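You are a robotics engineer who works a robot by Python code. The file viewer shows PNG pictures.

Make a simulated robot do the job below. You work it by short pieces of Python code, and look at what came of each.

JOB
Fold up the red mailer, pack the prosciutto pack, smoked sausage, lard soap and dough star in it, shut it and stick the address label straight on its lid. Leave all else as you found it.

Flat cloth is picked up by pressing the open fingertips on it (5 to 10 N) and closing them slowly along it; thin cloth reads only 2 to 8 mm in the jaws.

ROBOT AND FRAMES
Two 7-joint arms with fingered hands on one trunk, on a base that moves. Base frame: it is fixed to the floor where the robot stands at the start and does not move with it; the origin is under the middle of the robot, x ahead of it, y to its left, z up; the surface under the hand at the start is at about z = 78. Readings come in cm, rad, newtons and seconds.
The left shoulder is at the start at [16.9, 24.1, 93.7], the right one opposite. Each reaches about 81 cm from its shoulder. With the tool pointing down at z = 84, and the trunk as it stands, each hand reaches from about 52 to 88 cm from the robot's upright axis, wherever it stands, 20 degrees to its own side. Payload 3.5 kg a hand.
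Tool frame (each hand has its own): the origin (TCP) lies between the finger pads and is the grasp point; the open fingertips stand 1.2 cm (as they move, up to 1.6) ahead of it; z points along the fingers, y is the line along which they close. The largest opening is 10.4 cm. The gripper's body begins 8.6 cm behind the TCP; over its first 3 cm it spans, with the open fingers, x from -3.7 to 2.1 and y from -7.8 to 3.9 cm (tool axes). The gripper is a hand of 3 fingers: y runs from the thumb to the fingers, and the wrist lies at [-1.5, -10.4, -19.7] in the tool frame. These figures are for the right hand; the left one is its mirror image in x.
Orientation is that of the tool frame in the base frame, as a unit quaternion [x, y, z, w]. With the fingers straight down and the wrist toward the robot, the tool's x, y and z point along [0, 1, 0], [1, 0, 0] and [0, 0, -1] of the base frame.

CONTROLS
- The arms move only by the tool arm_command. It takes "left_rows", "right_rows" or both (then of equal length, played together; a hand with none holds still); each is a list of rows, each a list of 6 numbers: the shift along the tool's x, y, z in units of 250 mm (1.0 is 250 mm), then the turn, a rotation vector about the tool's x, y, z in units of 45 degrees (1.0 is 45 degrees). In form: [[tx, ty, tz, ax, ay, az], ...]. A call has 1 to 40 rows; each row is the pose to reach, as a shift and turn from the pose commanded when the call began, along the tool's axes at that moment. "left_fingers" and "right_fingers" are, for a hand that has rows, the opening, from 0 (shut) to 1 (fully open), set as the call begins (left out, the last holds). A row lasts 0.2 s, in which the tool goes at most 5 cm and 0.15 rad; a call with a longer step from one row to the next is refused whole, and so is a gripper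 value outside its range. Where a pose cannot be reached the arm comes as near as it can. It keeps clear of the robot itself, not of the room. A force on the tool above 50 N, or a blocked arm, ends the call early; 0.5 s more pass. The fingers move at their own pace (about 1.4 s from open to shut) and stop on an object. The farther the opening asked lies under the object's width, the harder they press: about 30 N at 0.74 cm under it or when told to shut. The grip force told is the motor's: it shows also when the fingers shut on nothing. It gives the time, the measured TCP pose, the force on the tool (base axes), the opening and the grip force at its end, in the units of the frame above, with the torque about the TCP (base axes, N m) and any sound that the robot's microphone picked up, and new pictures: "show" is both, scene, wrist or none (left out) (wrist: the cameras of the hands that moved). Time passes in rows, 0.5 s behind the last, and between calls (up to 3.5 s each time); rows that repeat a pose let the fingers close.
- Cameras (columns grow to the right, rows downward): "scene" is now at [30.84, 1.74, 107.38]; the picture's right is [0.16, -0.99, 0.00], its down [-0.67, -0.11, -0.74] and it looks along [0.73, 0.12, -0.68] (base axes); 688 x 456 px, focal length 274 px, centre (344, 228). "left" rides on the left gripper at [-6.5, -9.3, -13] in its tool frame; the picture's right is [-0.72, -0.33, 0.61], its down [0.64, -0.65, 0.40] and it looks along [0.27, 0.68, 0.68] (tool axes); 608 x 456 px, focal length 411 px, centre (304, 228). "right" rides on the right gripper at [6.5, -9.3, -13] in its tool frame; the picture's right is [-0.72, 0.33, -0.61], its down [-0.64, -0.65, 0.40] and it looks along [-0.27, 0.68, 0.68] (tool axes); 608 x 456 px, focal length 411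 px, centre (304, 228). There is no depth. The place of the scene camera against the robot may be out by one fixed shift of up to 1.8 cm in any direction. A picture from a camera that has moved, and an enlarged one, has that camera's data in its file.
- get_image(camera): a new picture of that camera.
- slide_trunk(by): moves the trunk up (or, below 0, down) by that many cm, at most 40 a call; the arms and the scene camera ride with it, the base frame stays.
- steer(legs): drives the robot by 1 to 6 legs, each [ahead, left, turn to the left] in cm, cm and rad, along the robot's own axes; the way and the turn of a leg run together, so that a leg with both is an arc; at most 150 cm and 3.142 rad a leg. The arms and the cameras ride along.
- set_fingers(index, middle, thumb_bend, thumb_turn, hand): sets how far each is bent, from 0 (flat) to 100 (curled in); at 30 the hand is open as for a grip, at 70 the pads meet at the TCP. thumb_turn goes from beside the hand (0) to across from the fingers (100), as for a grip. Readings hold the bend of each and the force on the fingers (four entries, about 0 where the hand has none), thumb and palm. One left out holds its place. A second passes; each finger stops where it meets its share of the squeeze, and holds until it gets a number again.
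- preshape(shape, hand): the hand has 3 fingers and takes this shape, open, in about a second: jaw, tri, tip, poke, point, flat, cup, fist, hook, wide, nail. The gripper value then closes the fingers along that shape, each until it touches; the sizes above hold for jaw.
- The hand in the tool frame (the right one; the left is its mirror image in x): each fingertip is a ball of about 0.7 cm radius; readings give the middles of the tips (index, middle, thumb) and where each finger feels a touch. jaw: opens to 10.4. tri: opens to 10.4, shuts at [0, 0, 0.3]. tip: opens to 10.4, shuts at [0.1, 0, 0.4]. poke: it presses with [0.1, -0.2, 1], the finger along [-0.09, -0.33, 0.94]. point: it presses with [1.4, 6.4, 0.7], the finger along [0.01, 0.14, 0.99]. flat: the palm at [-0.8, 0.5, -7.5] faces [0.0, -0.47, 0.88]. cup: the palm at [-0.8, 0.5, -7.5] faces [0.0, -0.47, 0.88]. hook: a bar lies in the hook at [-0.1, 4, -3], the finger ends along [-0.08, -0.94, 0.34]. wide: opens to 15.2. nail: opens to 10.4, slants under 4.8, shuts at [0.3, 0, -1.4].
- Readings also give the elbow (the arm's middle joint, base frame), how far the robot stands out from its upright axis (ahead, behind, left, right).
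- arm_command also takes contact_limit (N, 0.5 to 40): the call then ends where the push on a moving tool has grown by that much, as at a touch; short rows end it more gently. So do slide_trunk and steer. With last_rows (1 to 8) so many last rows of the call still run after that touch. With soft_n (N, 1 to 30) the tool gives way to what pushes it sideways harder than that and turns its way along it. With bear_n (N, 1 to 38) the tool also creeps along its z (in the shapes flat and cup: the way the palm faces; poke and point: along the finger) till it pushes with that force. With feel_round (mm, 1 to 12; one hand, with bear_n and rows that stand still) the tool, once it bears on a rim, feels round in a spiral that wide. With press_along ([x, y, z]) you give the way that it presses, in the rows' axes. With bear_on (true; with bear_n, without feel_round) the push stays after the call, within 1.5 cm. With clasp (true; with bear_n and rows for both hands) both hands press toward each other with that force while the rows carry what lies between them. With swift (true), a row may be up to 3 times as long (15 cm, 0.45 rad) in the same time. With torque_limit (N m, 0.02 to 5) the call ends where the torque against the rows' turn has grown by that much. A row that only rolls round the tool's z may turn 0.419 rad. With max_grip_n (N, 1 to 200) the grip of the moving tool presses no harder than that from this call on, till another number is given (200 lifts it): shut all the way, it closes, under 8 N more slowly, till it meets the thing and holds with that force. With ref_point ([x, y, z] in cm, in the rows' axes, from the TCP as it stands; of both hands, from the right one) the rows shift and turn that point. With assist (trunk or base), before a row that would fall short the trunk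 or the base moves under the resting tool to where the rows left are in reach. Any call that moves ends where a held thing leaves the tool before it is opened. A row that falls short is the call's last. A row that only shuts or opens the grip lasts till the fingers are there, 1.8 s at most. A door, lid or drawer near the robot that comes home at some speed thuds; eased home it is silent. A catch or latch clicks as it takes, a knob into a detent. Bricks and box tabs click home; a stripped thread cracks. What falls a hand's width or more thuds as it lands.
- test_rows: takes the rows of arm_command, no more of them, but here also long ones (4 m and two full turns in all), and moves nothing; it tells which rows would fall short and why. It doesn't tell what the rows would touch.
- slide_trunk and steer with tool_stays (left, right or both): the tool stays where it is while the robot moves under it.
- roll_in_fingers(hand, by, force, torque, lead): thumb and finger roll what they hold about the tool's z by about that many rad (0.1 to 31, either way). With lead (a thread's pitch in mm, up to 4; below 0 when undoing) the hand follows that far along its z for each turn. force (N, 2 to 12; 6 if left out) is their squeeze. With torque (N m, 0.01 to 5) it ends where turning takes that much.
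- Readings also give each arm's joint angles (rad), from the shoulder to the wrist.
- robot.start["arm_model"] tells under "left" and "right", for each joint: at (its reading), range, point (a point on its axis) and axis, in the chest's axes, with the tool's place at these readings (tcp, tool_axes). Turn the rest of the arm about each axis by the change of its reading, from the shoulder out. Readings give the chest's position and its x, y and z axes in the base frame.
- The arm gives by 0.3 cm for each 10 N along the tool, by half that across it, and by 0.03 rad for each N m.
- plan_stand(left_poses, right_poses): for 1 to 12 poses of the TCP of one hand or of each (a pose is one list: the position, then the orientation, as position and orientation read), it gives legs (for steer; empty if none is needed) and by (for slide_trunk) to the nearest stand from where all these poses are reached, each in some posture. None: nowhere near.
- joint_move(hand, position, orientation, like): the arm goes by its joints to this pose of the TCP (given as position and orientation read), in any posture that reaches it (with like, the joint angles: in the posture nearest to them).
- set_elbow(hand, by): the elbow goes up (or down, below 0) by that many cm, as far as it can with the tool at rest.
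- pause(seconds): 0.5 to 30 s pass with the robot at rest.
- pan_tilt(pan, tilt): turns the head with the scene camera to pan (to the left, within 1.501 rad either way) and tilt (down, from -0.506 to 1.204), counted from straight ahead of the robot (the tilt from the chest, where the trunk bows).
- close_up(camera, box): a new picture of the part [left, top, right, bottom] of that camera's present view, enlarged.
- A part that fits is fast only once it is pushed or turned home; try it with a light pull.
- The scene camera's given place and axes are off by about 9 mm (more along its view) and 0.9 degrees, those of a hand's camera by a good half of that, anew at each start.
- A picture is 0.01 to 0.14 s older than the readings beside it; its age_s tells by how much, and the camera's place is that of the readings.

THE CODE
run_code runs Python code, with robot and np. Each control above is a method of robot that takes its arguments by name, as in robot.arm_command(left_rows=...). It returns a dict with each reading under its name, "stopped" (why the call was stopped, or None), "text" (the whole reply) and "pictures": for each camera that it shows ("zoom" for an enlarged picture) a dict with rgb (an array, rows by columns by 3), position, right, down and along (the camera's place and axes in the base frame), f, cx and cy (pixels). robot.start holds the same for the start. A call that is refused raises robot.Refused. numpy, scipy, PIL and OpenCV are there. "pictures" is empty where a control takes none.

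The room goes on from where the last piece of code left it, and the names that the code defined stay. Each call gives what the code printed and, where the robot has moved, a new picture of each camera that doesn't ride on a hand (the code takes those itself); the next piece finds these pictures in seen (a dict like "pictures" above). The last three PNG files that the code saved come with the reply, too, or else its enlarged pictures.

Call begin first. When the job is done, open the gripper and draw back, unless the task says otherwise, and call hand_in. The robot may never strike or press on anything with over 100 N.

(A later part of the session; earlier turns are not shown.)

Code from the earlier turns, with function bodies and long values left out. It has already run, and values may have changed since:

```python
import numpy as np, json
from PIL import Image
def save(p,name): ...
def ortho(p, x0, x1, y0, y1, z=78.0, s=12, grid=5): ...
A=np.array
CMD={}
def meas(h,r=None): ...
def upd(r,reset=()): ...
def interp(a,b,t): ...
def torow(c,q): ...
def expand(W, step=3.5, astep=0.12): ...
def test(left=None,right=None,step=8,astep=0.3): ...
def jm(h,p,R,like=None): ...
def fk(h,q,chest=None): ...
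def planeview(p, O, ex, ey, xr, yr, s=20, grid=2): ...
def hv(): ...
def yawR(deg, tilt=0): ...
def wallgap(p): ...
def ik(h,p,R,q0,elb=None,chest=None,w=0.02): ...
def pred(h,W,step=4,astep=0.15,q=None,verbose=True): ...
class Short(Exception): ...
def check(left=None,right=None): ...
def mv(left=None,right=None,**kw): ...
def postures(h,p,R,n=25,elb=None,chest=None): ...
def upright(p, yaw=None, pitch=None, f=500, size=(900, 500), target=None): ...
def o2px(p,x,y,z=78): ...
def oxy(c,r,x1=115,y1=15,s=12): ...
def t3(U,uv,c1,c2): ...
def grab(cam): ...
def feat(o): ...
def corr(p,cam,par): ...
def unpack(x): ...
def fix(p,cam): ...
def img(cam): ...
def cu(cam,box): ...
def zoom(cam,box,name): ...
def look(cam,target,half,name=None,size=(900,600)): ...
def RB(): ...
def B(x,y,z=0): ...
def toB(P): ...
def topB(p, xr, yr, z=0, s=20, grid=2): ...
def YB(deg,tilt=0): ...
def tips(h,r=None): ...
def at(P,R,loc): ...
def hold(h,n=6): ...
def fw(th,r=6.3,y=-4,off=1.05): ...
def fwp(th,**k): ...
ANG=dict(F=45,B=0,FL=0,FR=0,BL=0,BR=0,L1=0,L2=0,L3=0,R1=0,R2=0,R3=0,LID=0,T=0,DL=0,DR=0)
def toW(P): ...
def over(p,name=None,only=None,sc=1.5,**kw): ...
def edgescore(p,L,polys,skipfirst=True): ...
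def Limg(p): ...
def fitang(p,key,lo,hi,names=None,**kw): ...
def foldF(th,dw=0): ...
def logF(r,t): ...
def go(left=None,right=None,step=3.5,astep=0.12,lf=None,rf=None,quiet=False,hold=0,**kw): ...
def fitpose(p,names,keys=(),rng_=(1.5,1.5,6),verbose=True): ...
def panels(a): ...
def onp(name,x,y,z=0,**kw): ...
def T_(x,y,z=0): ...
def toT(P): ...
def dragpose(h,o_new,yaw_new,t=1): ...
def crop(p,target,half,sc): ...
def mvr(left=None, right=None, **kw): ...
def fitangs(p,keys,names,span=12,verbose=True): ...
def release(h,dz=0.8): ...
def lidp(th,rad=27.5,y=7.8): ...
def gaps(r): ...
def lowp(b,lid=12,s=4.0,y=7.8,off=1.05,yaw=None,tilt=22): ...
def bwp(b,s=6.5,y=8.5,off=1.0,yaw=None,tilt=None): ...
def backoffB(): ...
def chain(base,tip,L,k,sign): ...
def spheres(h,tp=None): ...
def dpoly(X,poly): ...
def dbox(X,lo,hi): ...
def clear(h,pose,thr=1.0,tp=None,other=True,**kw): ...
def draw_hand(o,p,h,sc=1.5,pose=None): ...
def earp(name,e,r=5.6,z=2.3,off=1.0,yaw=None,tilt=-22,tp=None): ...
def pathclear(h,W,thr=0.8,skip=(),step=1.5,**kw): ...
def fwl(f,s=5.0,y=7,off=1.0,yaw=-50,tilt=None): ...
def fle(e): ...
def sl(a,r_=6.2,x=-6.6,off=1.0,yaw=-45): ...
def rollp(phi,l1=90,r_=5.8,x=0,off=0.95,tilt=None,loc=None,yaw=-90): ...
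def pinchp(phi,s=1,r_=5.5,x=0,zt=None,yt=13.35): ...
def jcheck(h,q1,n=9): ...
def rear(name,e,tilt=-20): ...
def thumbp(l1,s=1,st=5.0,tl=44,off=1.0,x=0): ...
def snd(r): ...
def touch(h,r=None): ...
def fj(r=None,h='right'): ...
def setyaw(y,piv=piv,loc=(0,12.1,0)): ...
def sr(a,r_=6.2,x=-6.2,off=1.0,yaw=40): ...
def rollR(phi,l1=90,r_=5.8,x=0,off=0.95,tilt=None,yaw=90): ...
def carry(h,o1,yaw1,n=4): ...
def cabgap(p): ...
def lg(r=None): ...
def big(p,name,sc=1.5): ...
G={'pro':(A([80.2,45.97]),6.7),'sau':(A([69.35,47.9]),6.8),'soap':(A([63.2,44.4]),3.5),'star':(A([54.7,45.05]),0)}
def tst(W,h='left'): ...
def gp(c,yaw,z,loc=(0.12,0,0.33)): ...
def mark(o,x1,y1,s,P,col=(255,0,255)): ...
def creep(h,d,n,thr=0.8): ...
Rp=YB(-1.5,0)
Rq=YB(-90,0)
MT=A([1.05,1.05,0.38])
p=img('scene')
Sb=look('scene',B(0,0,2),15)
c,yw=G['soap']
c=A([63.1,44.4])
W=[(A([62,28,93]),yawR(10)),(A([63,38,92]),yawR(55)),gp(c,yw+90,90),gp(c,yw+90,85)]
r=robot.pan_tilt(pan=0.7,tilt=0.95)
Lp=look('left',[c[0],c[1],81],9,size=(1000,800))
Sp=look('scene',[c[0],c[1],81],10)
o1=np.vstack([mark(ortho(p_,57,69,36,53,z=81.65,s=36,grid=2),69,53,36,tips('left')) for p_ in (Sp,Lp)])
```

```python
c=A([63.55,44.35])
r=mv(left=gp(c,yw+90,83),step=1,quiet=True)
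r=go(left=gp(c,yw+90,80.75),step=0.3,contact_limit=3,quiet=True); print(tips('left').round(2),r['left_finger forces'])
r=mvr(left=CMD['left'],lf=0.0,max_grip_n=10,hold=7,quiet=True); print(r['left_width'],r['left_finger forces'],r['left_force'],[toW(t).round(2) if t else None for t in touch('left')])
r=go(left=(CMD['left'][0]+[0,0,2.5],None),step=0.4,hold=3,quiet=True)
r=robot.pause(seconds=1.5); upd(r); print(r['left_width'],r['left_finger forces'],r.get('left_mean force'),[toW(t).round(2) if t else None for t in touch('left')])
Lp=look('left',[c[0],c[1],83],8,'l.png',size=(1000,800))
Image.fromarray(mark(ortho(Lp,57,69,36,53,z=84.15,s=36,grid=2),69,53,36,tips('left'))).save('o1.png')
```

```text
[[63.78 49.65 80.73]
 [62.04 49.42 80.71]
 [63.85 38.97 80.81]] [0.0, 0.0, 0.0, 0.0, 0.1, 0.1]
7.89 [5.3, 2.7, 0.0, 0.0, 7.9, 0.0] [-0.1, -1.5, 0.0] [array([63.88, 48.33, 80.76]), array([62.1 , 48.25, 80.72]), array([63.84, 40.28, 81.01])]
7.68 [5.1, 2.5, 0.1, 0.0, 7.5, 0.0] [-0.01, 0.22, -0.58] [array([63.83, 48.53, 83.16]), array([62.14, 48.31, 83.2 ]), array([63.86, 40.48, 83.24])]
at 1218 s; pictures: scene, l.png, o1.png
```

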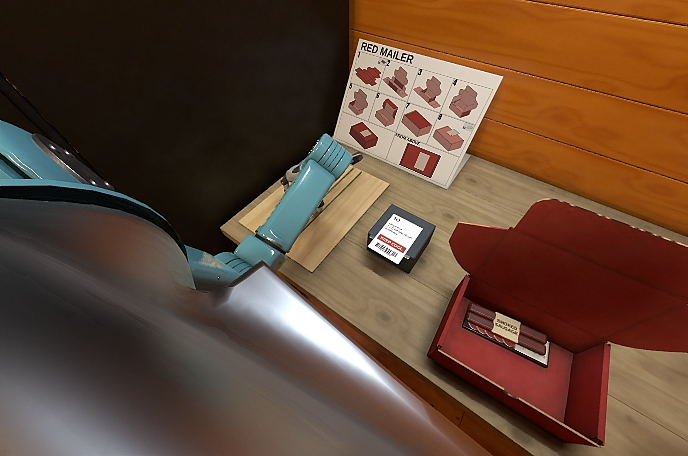

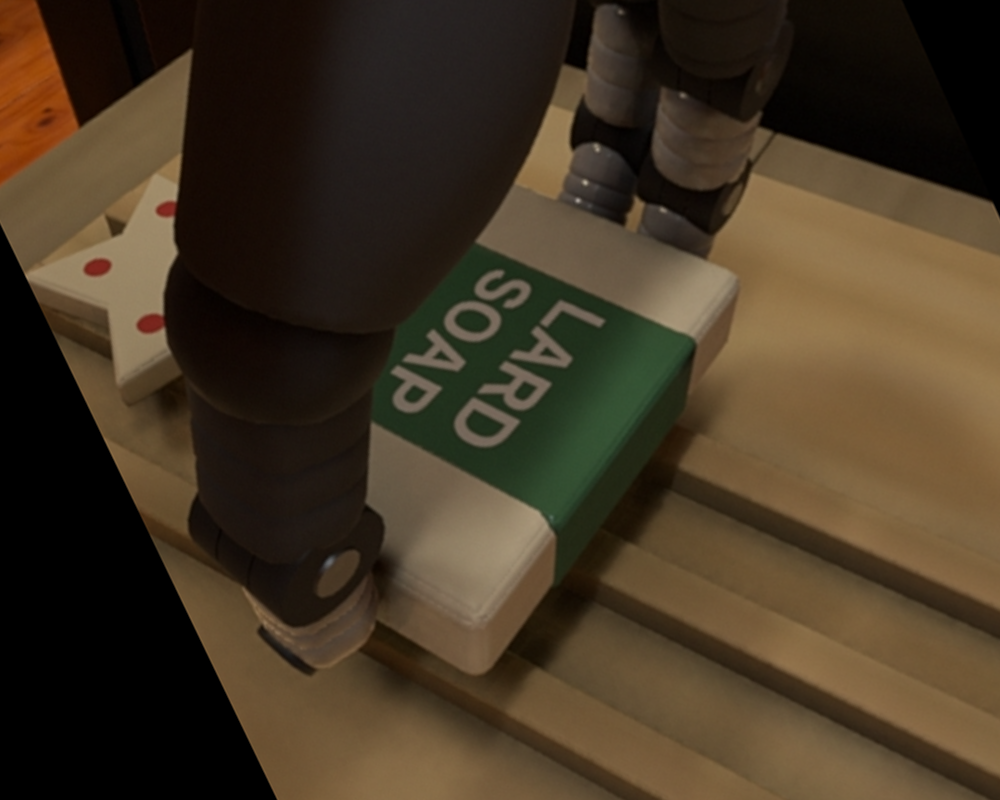

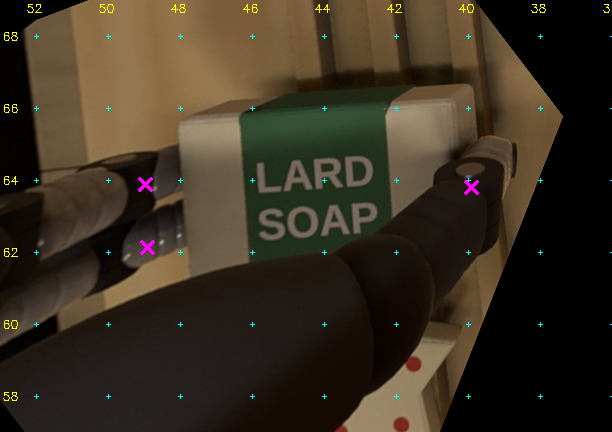

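```python
p0,R0=meas('left'); LOC=R0.T@(A([63.45,44.35,83.2])-p0); print(LOC)
Rp=YB(-90+2,0)
tgt=lambda z: at(B(-2.1,2.6,z),Rp,LOC)
W=[(p0+[0,0,9],R0),(A([62,36,92]),yawR(45)),(A([60,26,92]),yawR(0)),(B(-3,18,13.5),YB(-50)),tgt(13)]
print(pathclear('left',W,2.0),clear('left',tgt(1.0),1.5)); tst(W+[tgt(1)])
r=mv(left=W,step=2.5,quiet=True); print(r['left_width'],r['left_finger forces'],lg(),r['left_elbow'])
r=mv(left=[tgt(4.2)],step=1.5,quiet=True); print(r['left_finger forces'],r['left_force'])
look('left',B(-1,3,2),9,'l.png')
```

```text
[ 0.11 -0.17  0.38]
{} {'base': 'index3 0.1', 'table': 'index3 0.5'}
True  q [ 0.42  0.04 -0.79  1.54  0.64 -1.21 -0.65] elb [41. 21. 97.] cab 38 59
7.6 [5.2, 3.2, 0.0, 0.0, 8.4, 0.0] cab elb 35.7 wrist 59.0 [47.59, 24.28, 101.05]
[4.9, 3.8, 0.1, 0.0, 8.7, 0.1] [0.6, 0.2, -0.2]
at 1227 s; pictures: scene, l.png
```

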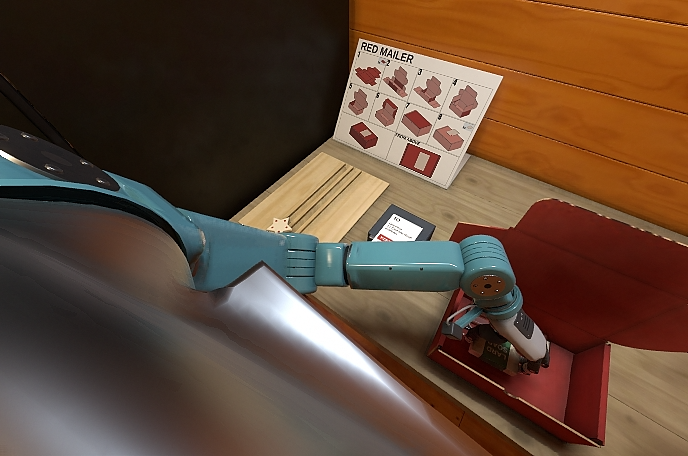

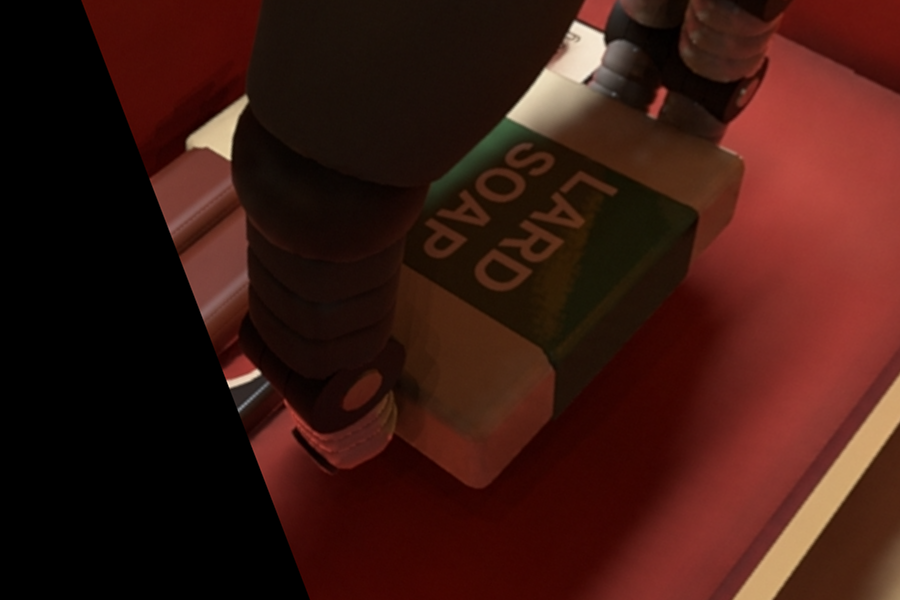

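```python
tgt=lambda z: at(B(-2.05,3.5,z),Rp,LOC)
print(clear('left',tgt(1.0),1.5))
r=mv(left=[tgt(3.5),tgt(2.0)],step=1,quiet=True)
r=go(left=tgt(0.7),step=0.15,contact_limit=3,quiet=True); print(toB(tips('left')).round(2),r['left_force'])
r=mvr(left=CMD['left'],lf=0.85,hold=4,quiet=True); print(r['left_finger forces'],snd(r))
r=mvr(left=[(CMD['left'][0]+[0,0,11.5],Rp),(B(-2,24,13),YB(-40,0))],step=2.5,quiet=True)
r=robot.set_elbow(hand='left',by=-12); upd(r,['left']); print(lg(),r['left_elbow'])
Sb=look('scene',B(0,0,2),15); Image.fromarray(topB(Sb,(-9,9),(-13,13),z=2.0,s=30)).save('o2.png')
Ss=look('scene',[54.7,45,80.5],7)
```

```text
{'base': 'middle3 0.1', 'table': 'middle3 0.5'}
STOPPED: stopped in row 9 (left hand): the force on the tool changed by as much as was asked; the commanded pose now lies on the row's line, as far along as the tool got
L p=[62.11 -7.08 79.44] F=[0.5 0.1 0.2] w=7.49 ff=[4.9 3.7 0.  0.1 8.7 0. ] elb=[43.29 24.91 99.15]
R p=[ 68.43 -32.49  93.13] F=[0.1 0.1 0.8] w=3.62 ff=[0.  0.2 0.  0.1 0.  0. ] elb=[ 35.28 -43.28 100.62]
left joints allow a turn about the tool's z of: [1.571, -1.047]
stops so far: 1
stopped in row 9 (left hand): the force on the tool changed by as much as was asked; the commanded pose now lies on the row's line, as far along as the tool got
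[[-2.56 -1.11  0.82]
 [-0.87 -0.96  0.68]
 [-2.38  7.92  0.83]] [0.5, 0.1, 0.2]
[0.1, 0.0, 0.0, 0.0, 0.0, 0.0] []
cab elb 32.4 wrist 40.3 [27.91, 25.16, 95.45]
at 1237 s; pictures: scene, o2.png
```

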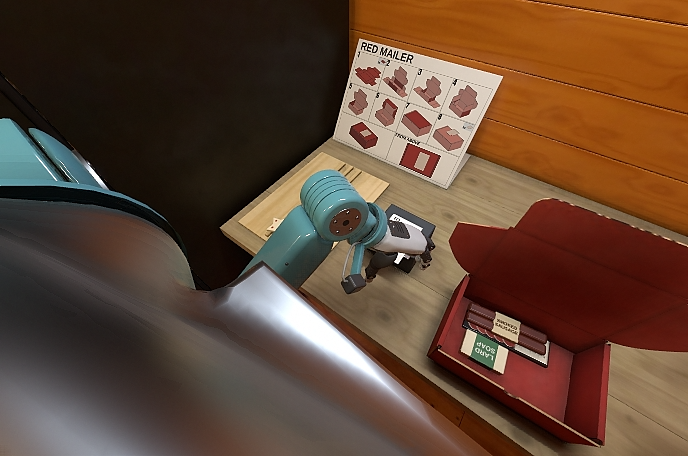

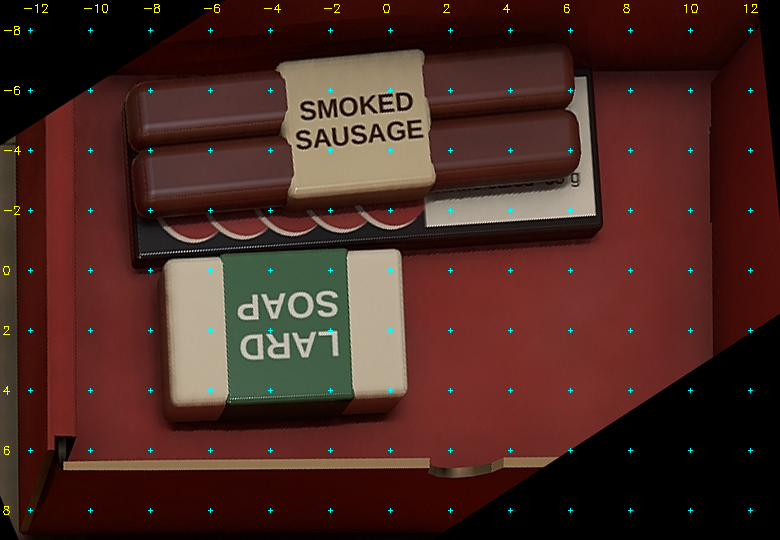

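```python
c=A([54.7,45.05]); ys=79.0
u=A([np.cos(np.radians(ys)),np.sin(np.radians(ys))])
cg=c+u*0.55
W=[(A([60,28,93]),yawR(10)),(A([58,38,92]),yawR(50)),gp(cg,ys,89),gp(cg,ys,84)]
print(pathclear('left',W,2)); tst(W)
r=mv(left=W,lf=0.62,quiet=True,hold=1); print(lg(),r['left_elbow'],r['left_width'],r['left_fingertips'])
Lp=look('left',[c[0],c[1],80.5],7,size=(1000,800)); save(Lp,'l.png')
Image.fromarray(mark(ortho(Lp,49,61,39,52,z=80.6,s=50,grid=2),61,52,50,tips('left'))).save('o1.png')
```

```text
{}
True  q [ 0.01 -0.04  0.52  2.09 -0.45 -1.53  0.73] elb [29. 21. 95.] cab 36 25
resync left 0.45 0.009
cab elb 29.3 wrist 25.1 [25.85, 28.33, 96.41] 6.53 [[-0.59, 3.84, 0.41], [1.09, 3.87, 0.39], [0.02, -4.01, 0.24]]
at 1241 s; pictures: scene, l.png, o1.png
```

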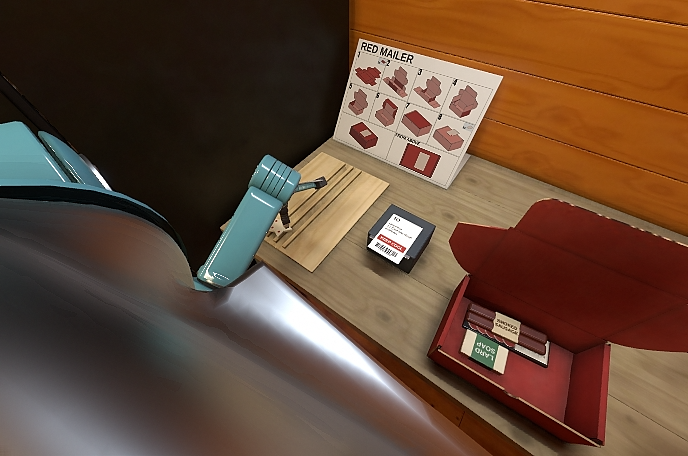

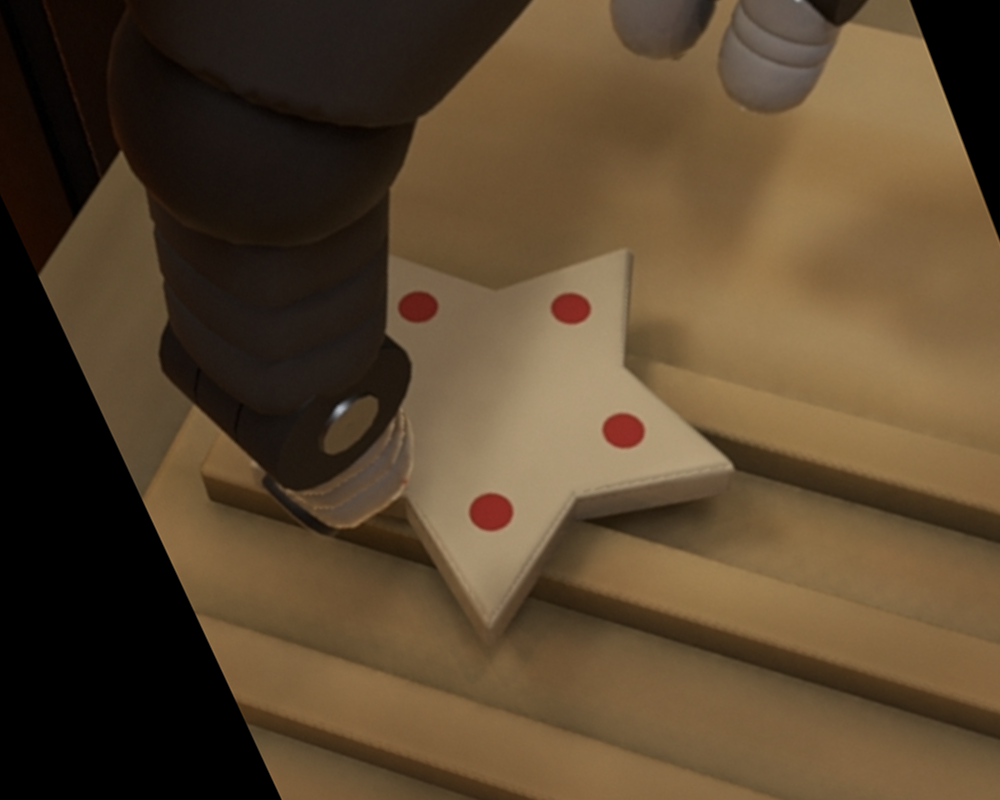

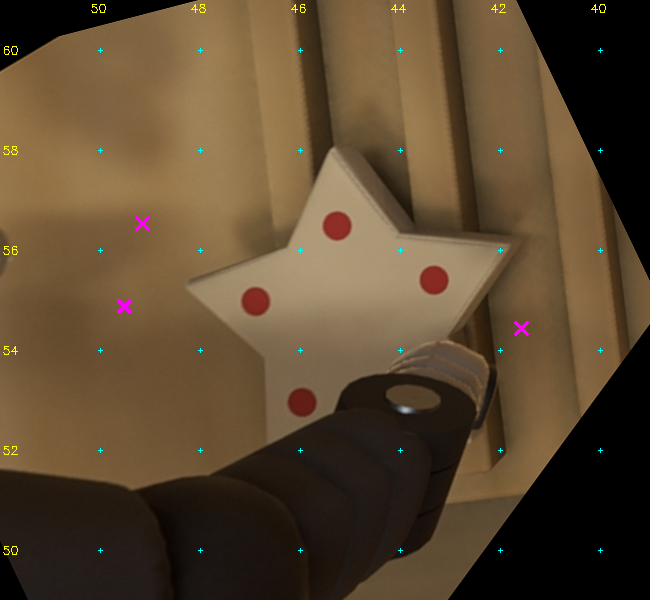

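```python
c=A([54.6,44.97]); u=A([np.cos(np.radians(77)),np.sin(np.radians(77))]); cg=c+u*0.4; ys=75.3
r=mv(left=gp(cg,ys,82),step=1,lf=0.58,hold=2,quiet=True); print(tips('left').round(2))
r=go(left=gp(cg,ys,80.3),step=0.2,contact_limit=3,quiet=True); print(tips('left').round(2),r['left_finger forces'])
look('left',[c[0],c[1],80.5],7,'l0.png')
r=mvr(left=CMD['left'],lf=0.0,max_grip_n=5,hold=9,quiet=True); print(r['left_width'],r['left_finger forces'],r['left_force'],tips('left').round(2),[toW(t).round(2) if t else None for t in touch('left')])
look('left',[c[0],c[1],80.5],7,'l.png')
```

```text
[[56.25 48.8  81.89]
 [54.55 49.22 81.91]
 [53.73 41.75 82.03]]
[[56.36 48.9  80.15]
 [54.66 49.32 80.17]
 [53.84 41.85 80.29]] [0.1, 0.0, 0.0, 0.0, 0.0, 0.1]
3.9 [2.4, 3.7, 0.0, 0.0, 4.3, 0.0] [0.2, 1.0, 0.3] [[56.1  48.17 80.16]
 [54.18 47.54 80.05]
 [54.05 42.2  80.31]] [array([55.54, 47.92, 80.18]), array([54.4 , 47.18, 80.1 ]), array([54.09, 42.7 , 80.25])]
at 1247 s; pictures: scene, l0.png, l.png
```

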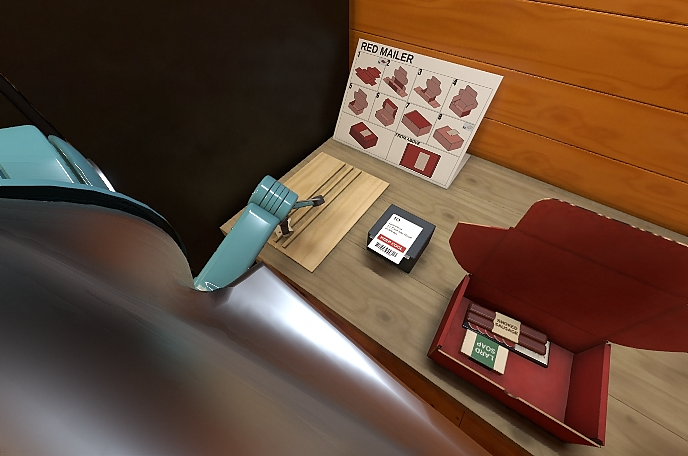

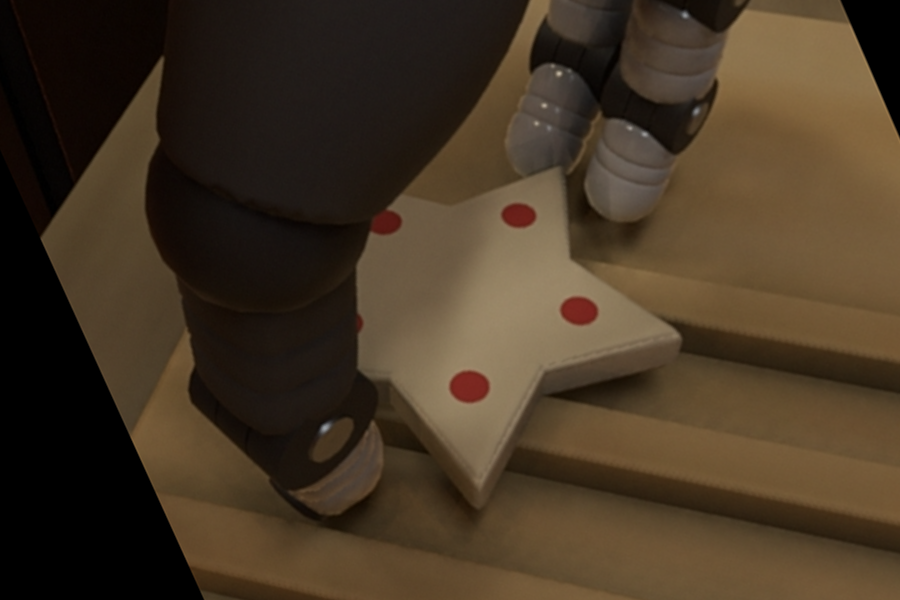

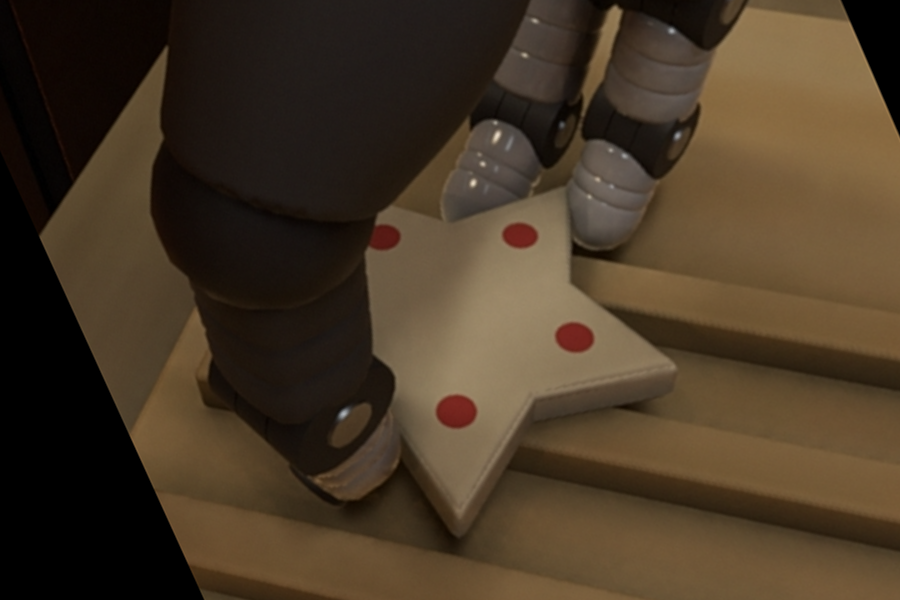

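```python
r=go(left=(CMD['left'][0]+[0,0,2.5],None),step=0.4,hold=3,quiet=True)
r=robot.pause(seconds=2); upd(r); print(r['left_width'],r['left_finger forces'],r.get('left_mean force'),[toW(t).round(2) if t else None for t in touch('left')])
Lp=look('left',[c[0],c[1],83],7,'l.png',size=(1000,800))
Image.fromarray(mark(ortho(Lp,49,61,39,52,z=83.1,s=50,grid=2),61,52,50,tips('left'))).save('o1.png')
GOODS={'pro':((1.2,-7.6,0),(7.5,8.5,1.0)),'sau':((2.2,-6.5,1),(7.3,8.4,2.9)),'soap':((-4.45,-0.55,0),(0.7,7.5,2.0))}
def gclear(h,pose,thr=1.0):
    nm,C,Rd=spheres(h); X=toB(C@pose[1].T+pose[0]); out={}
    for n,(a,b) in GOODS.items():
        g=dbox(X,a,b)-Rd; i=g.argmin()
        if g[i]<thr: out[n]='%s %.1f'%(nm[i],g[i])
    return out
p0,R0=meas('left'); LOC=R0.T@(A([54.55,44.7,82.65])-p0); print(LOC)
for yaw in (-50,-60,-70,-90):
    q=at(B(-2.2,-4.9,0.85),YB(yaw),LOC); print(yaw,clear('left',q,1.5),gclear('left',q,1.5),check(left=[(A([60,26,92]),yawR(0)),q])[0])
```

```text
3.91 [2.4, 3.2, 0.0, 0.0, 4.4, 0.1] [0.09, -0.13, -0.18] [array([55.51, 47.89, 82.72]), array([54.35, 47.05, 82.63]), array([53.86, 42.63, 82.84])]
[-0.09 -0.74  0.5 ]
-50 {'base': 'middle3 0.0', 'R3': 'index1 1.5', 'table': 'middle3 0.4'} {'pro': 'middle3 -0.1', 'sau': 'middle2 0.4', 'soap': 'thumb2 0.8'} True
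-60 {'base': 'middle3 0.0', 'R1': 'index1 1.5', 'R3': 'index1 1.0', 'table': 'middle3 0.4'} {'pro': 'middle3 0.2', 'sau': 'middle2 1.1', 'soap': 'thumb2 0.5'} True
-70 {'base': 'middle3 0.0', 'FR': 'index1 1.3', 'R1': 'index1 1.2', 'R3': 'index1 0.8', 'table': 'middle3 0.4'} {'pro': 'middle3 0.5', 'soap': 'thumb3 0.2'} True
-90 {'base': 'middle3 0.0', 'FR': 'index1 1.2', 'R1': 'index1 1.1', 'R3': 'index1 0.7', 'table': 'middle3 0.4'} {'pro': 'middle3 1.5', 'soap': 'thumb3 0.0'} True
at 1251 s; pictures: scene, l.png, o1.png
```

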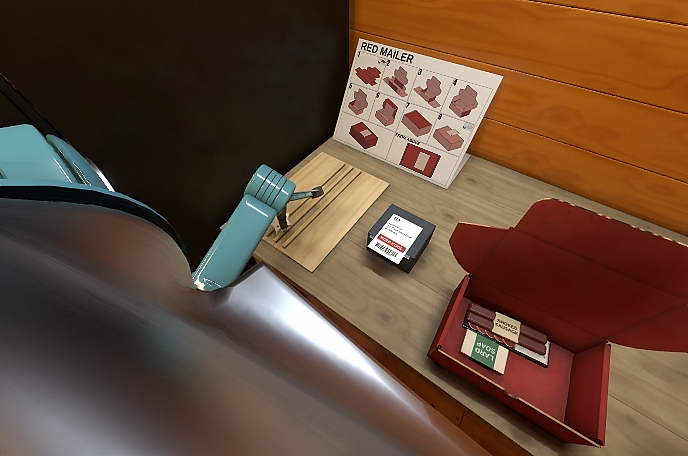

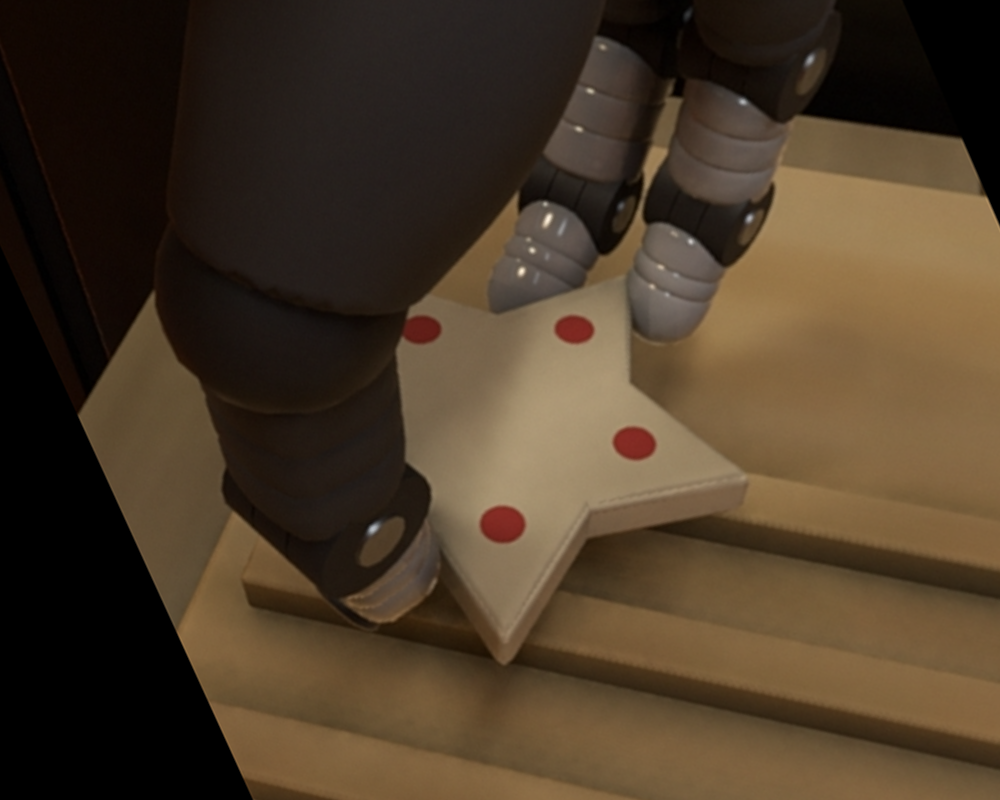

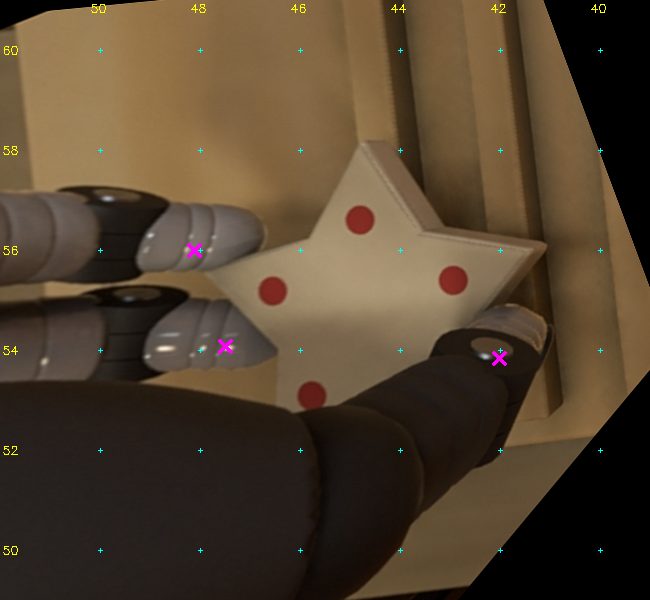

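```python
Rp=YB(-65); tgt=lambda z: at(B(-2.35,-5.1,z),Rp,LOC)
W=[(p0+[0,0,9],R0),(A([59,36,92]),yawR(40)),(A([60,26,92]),yawR(0)),(B(-3,18,13.5),YB(-45)),tgt(13)]
print(pathclear('left',W,2.0)); tst(W+[tgt(1)])
r=mv(left=W,step=2.5,quiet=True); print(r['left_width'],r['left_finger forces'],lg(),r['left_elbow'])
r=mv(left=[tgt(2.8)],step=1.5,quiet=True); print(r['left_finger forces'],r['left_force'])
r=go(left=tgt(0.85),step=0.15,contact_limit=3,quiet=True); print(toB(tips('left')).round(2),r['left_force'],r['left_finger forces'])
look('left',B(-2,-5,1),8,'l.png')
```

```text
{}
True  q [ 0.43 -0.16 -0.9   1.38  0.23 -1.07 -0.09] elb [41. 15. 98.] cab 44 68
3.88 [2.7, 2.8, 0.0, 0.0, 5.1, 0.0] cab elb 42.7 wrist 67.5 [47.43, 17.24, 102.11]
[2.2, 2.5, 0.1, 0.1, 4.3, 0.0] [-0.7, 0.4, 0.0]
[[-1.48 -8.3   1.01]
 [-0.25 -6.72  0.92]
 [-3.67 -2.53  1.06]] [0.6, 0.2, -0.7] [2.6, 3.2, 0.0, 0.0, 4.4, 0.0]
at 1263 s; pictures: scene, l.png
```

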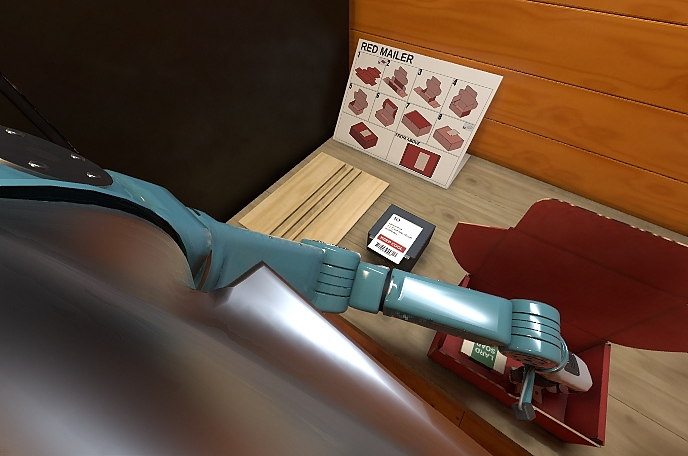

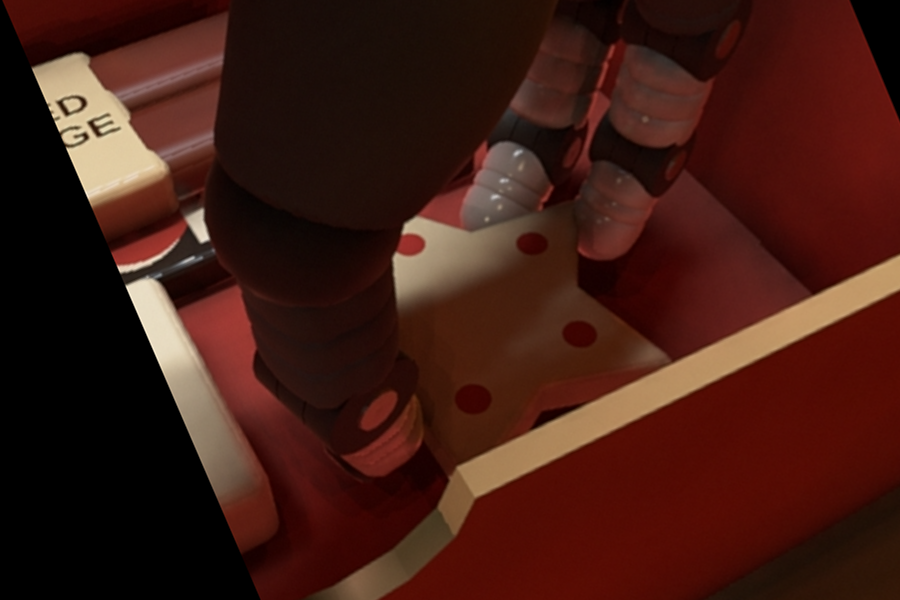

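```python
r=mvr(left=(CMD['left'][0]+[0,0,-0.15],Rp),quiet=True)
r=mvr(left=CMD['left'],lf=0.5,hold=4,quiet=True); print(r['left_finger forces'],snd(r),toB(tips('left')).round(2))
r=mvr(left=[(CMD['left'][0]+[0,0,2],Rp)],step=0.7,quiet=True); print(r['left_finger forces'])
r=mvr(left=[(CMD['left'][0]+[0,0,10],Rp),(B(-3,24,14),YB(-40,0))],step=2.5,max_grip_n=200,quiet=True)
r=robot.set_elbow(hand='left',by=-6); upd(r,['left']); print(lg(),r['left_elbow'])
r=robot.pan_tilt(pan=-0.05,tilt=1.0); upd(r)
p=img('scene'); fitpose(p,['L1','R1','L3','R3','LID','T','DR','F','base'],rng_=(0.5,0.5,2)); over(p,'s.png',sc=2)
Sb=look('scene',B(0,0,2),15); Image.fromarray(topB(Sb,(-9,9),(-13,13),z=1.0,s=30)).save('o2.png')
```

```text
[0.2, 0.0, 0.0, 0.0, 0.1, 0.0] [] [[-1.42 -8.8   0.9 ]
 [ 0.14 -8.11  0.89]
 [-3.76 -2.54  1.04]]
[0.1, 0.0, 0.0, 0.0, 0.0, 0.0]
cab elb 20.4 wrist 40.4 [31.44, 38.19, 100.04]
fit [64.83 -9.99 78.3 ] 10.06 {} score 0.41
at 1273 s; pictures: scene, s.png, o2.png
```

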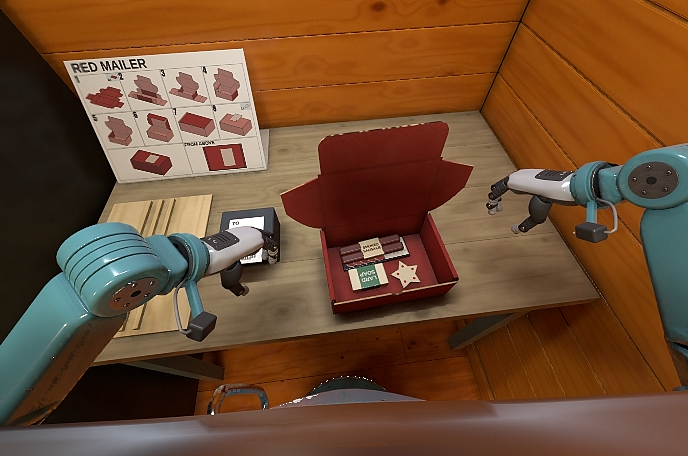

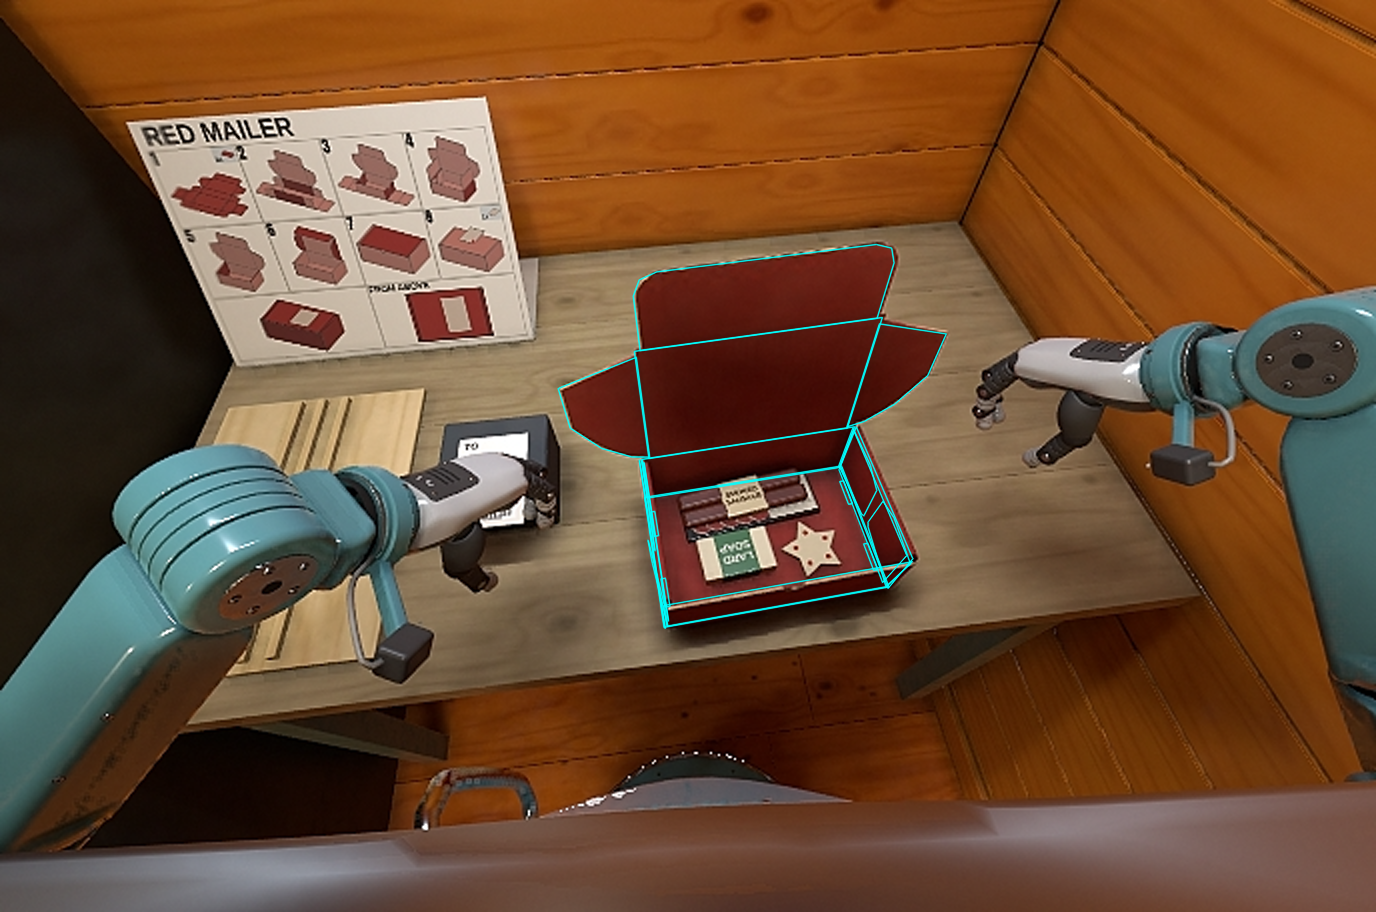

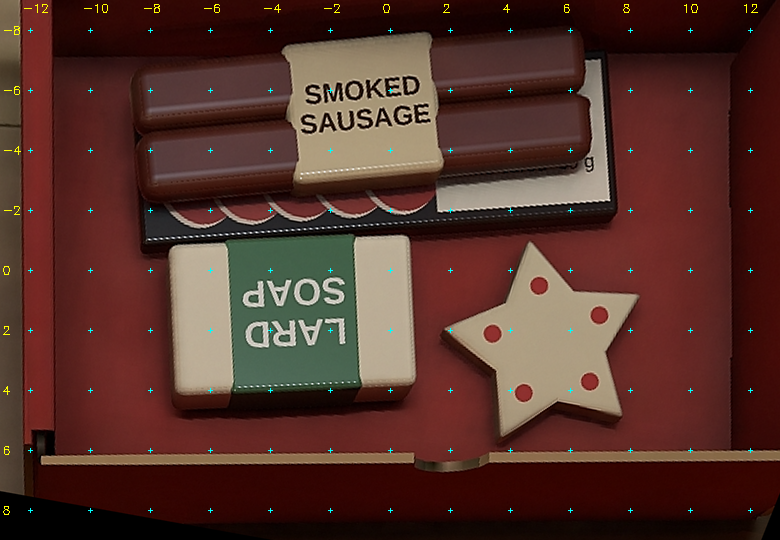

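```python
GOODS['star']=((-5.6,-8.3,0),(1.0,-1.7,0.9))
p=img('scene'); fitangs(p,['LID','T'],['LID','T','DR','DL'],span=5)
def tk(tau,tilt,r_=5.8,y=0,off=0.0,loc=(-0.12,0,0.33),yaw=0,**kw):
    P=onp('T',31.4+r_,y,-0.15-off,T=tau,**kw); return at(P,YB(yaw,tilt),loc)
pl=[(0,20),(15,28),(30,35),(45,42),(60,50),(80,60),(100,65)]
W=[(B(0,-12,30),YB(10,15)),(tk(0,20)[0]+[0,0,5],YB(0,20))]+[tk(a,t) for a,t in pl]
print(check(right=W)); q=pred('right',W[:2])
for w in W[2:]:
    q,e,ea,pts=ik('right',w[0],w[1],q); print(toB(w[0]).round(1),'err %.2f'%e,q.round(2),'elb',pts[3].round(0),wallgap(pts[3]).round(1),'wrist',pts[5].round(0))
```

```text
{'LID': -3.7, 'T': 5.0} score 0.33
(False, 'right hand would fall short: row 4, 5 (row 4: joint 4 at its end (1 is at the shoulder); short by 3.4 cm and 0.052 rad; another posture of the arm reaches the last pose; with assist the robot looks for a place from which the rows are in reach)\nright fingertips at the last pose, as now bent (base frame): [[69.4, -8.4, 103.3], [69.7, -10.1, 103.3], [67.3, -9.4, 98.7]]')
right err 0.98 0.045 wall 8.4 q [ 1.41  0.56 -1.23  2.23  0.53 -1.66  1.29] elb [ 58.27 -39.39 119.81] wrist [ 58.53 -12.53 127.63]
[ 9.9  0.1 29.4] err 0.00 [ 1.32  0.59 -1.32  2.22  0.39 -1.59  1.32] elb [ 57. -40. 117.] 19.0 wrist [ 59. -13. 123.]
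[ 8.4  0.1 29.3] err 0.00 [ 1.26  0.62 -1.39  2.34  0.16 -1.62  1.39] elb [ 56. -41. 116.] 18.3 wrist [ 55. -13. 120.]
[ 6.9  0.1 28.8] err 0.00 [ 1.2   0.64 -1.48  2.41 -0.07 -1.65  1.44] elb [ 55. -41. 114.] 17.9 wrist [ 52. -14. 117.]
[ 5.6  0.1 28. ] err 0.00 [ 1.14  0.65 -1.59  2.44 -0.34 -1.66  1.48] elb [ 54. -42. 113.] 17.7 wrist [ 50. -14. 114.]
[ 4.5  0.1 26.8] err 0.00 [ 1.07  0.65 -1.71  2.42 -0.64 -1.66  1.54] elb [ 53. -42. 111.] 17.6 wrist [ 48. -14. 110.]
[ 3.6  0.1 25. ] err 0.00 [ 0.99  0.64 -1.84  2.3  -0.97 -1.66  1.65] elb [ 52. -42. 109.] 17.9 wrist [ 47. -15. 104.]
[ 3.4  0.1 22.9] err 0.00 [ 0.95  0.62 -1.9   2.18 -1.12 -1.67  1.75] elb [ 51. -41. 108.] 18.5 wrist [ 46. -15. 100.]
at 1273 s; pictures: scene
```

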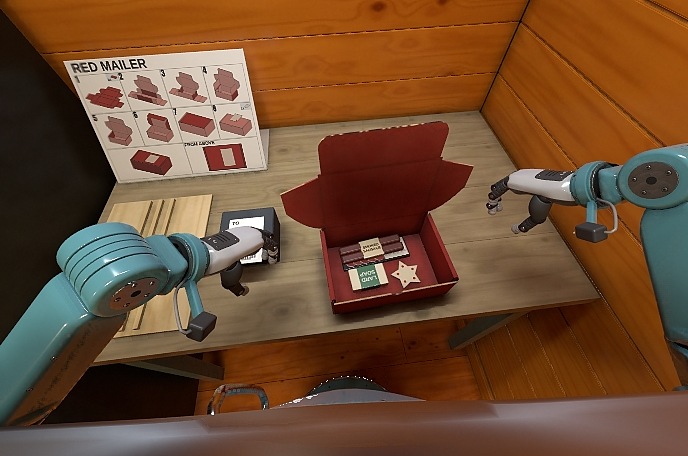

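```python
r=robot.slide_trunk(by=6); upd(r,['left','right'])
r=robot.steer(legs=[[-7,-1.5,0]]); upd(r,['left','right']); print(r['robot x, y, heading'],r['chest position'],gaps(r),lg(),toB(CMD['right'][0]),toB(CMD['left'][0]))
r=robot.pan_tilt(pan=-0.12,tilt=0.9); upd(r)
ANG.update(T=0,LID=-2.5)
p=img('scene'); fitpose(p,['L1','R1','L3','R3','F','base'],rng_=(0.4,0.4,1.5)); fitangs(p,['LID'],['LID','T','DR','DL'],span=5); over(p,'s.png',sc=2)
W=[(B(0,-12,30),YB(10,15)),(tk(0,20)[0]+[0,0,5],YB(0,20))]+[tk(a,t) for a,t in pl]
print(check(right=W)); q=pred('right',W[:2])
for w in W[2:]:
    q,e,ea,pts=ik('right',w[0],w[1],q); print(toB(w[0]).round(1),'err %.2f'%e,q.round(2),'elb',pts[3].round(0),wallgap(pts[3]).round(1),'wrist',pts[5].round(0))
```

```text
[17.74, -5.03, 0.049] [20.25, -4.85, 131.64] (np.float64(11.6), np.float64(18.6)) cab elb 20.3 wrist 41.4 [ -7.58 -23.41  20.89] [-10.11  23.35  19.99]
fit [ 64.09 -10.2   78.3 ] 10.81 {} score 0.48
{'LID': -4.8} score 0.32
(True, 'every row is in reach\nright fingertips at the last pose, as now bent (base frame): [[69.2, -8.5, 103.4], [69.5, -10.2, 103.4], [67.1, -9.5, 98.8]]')
right err 0.00 0.000 wall 12.5 q [ 0.75  0.11 -0.61  1.9   0.02 -1.52  0.53] elb [ 44.62 -29.57 109.86] wrist [ 58.21 -12.73 127.59]
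[10.3  0.1 29.3] err 0.00 [ 0.65  0.14 -0.64  1.86 -0.03 -1.39  0.57] elb [ 42. -30. 108.] 30.3 wrist [ 58. -13. 123.]
[ 8.8  0.1 29.3] err 0.00 [ 0.54  0.19 -0.67  1.98 -0.17 -1.27  0.63] elb [ 39. -32. 106.] 29.1 wrist [ 55. -13. 120.]
[ 7.3  0.1 28.8] err 0.00 [ 0.42  0.24 -0.7   2.05 -0.32 -1.14  0.7 ] elb [ 36. -33. 105.] 28.1 wrist [ 52. -14. 117.]
[ 5.9  0.1 28. ] err 0.00 [ 0.31  0.27 -0.72  2.07 -0.51 -0.98  0.8 ] elb [ 33. -34. 103.] 27.6 wrist [ 50. -14. 114.]
[ 4.9  0.1 26.9] err 0.00 [ 0.18  0.27 -0.71  2.04 -0.78 -0.78  0.97] elb [ 30. -35. 102.] 27.7 wrist [ 48. -15. 110.]
[ 3.9  0.1 25. ] err 0.00 [ 0.12  0.31 -0.76  1.91 -1.29 -0.68  1.46] elb [ 28. -36. 102.] 26.8 wrist [ 46. -15. 104.]
[ 3.7  0.1 23. ] err 0.00 [ 0.15  0.34 -0.85  1.78 -1.58 -0.74  1.79] elb [ 28. -37. 103.] 26.0 wrist [ 46. -15. 100.]
at 1277 s; pictures: scene, s.png
```

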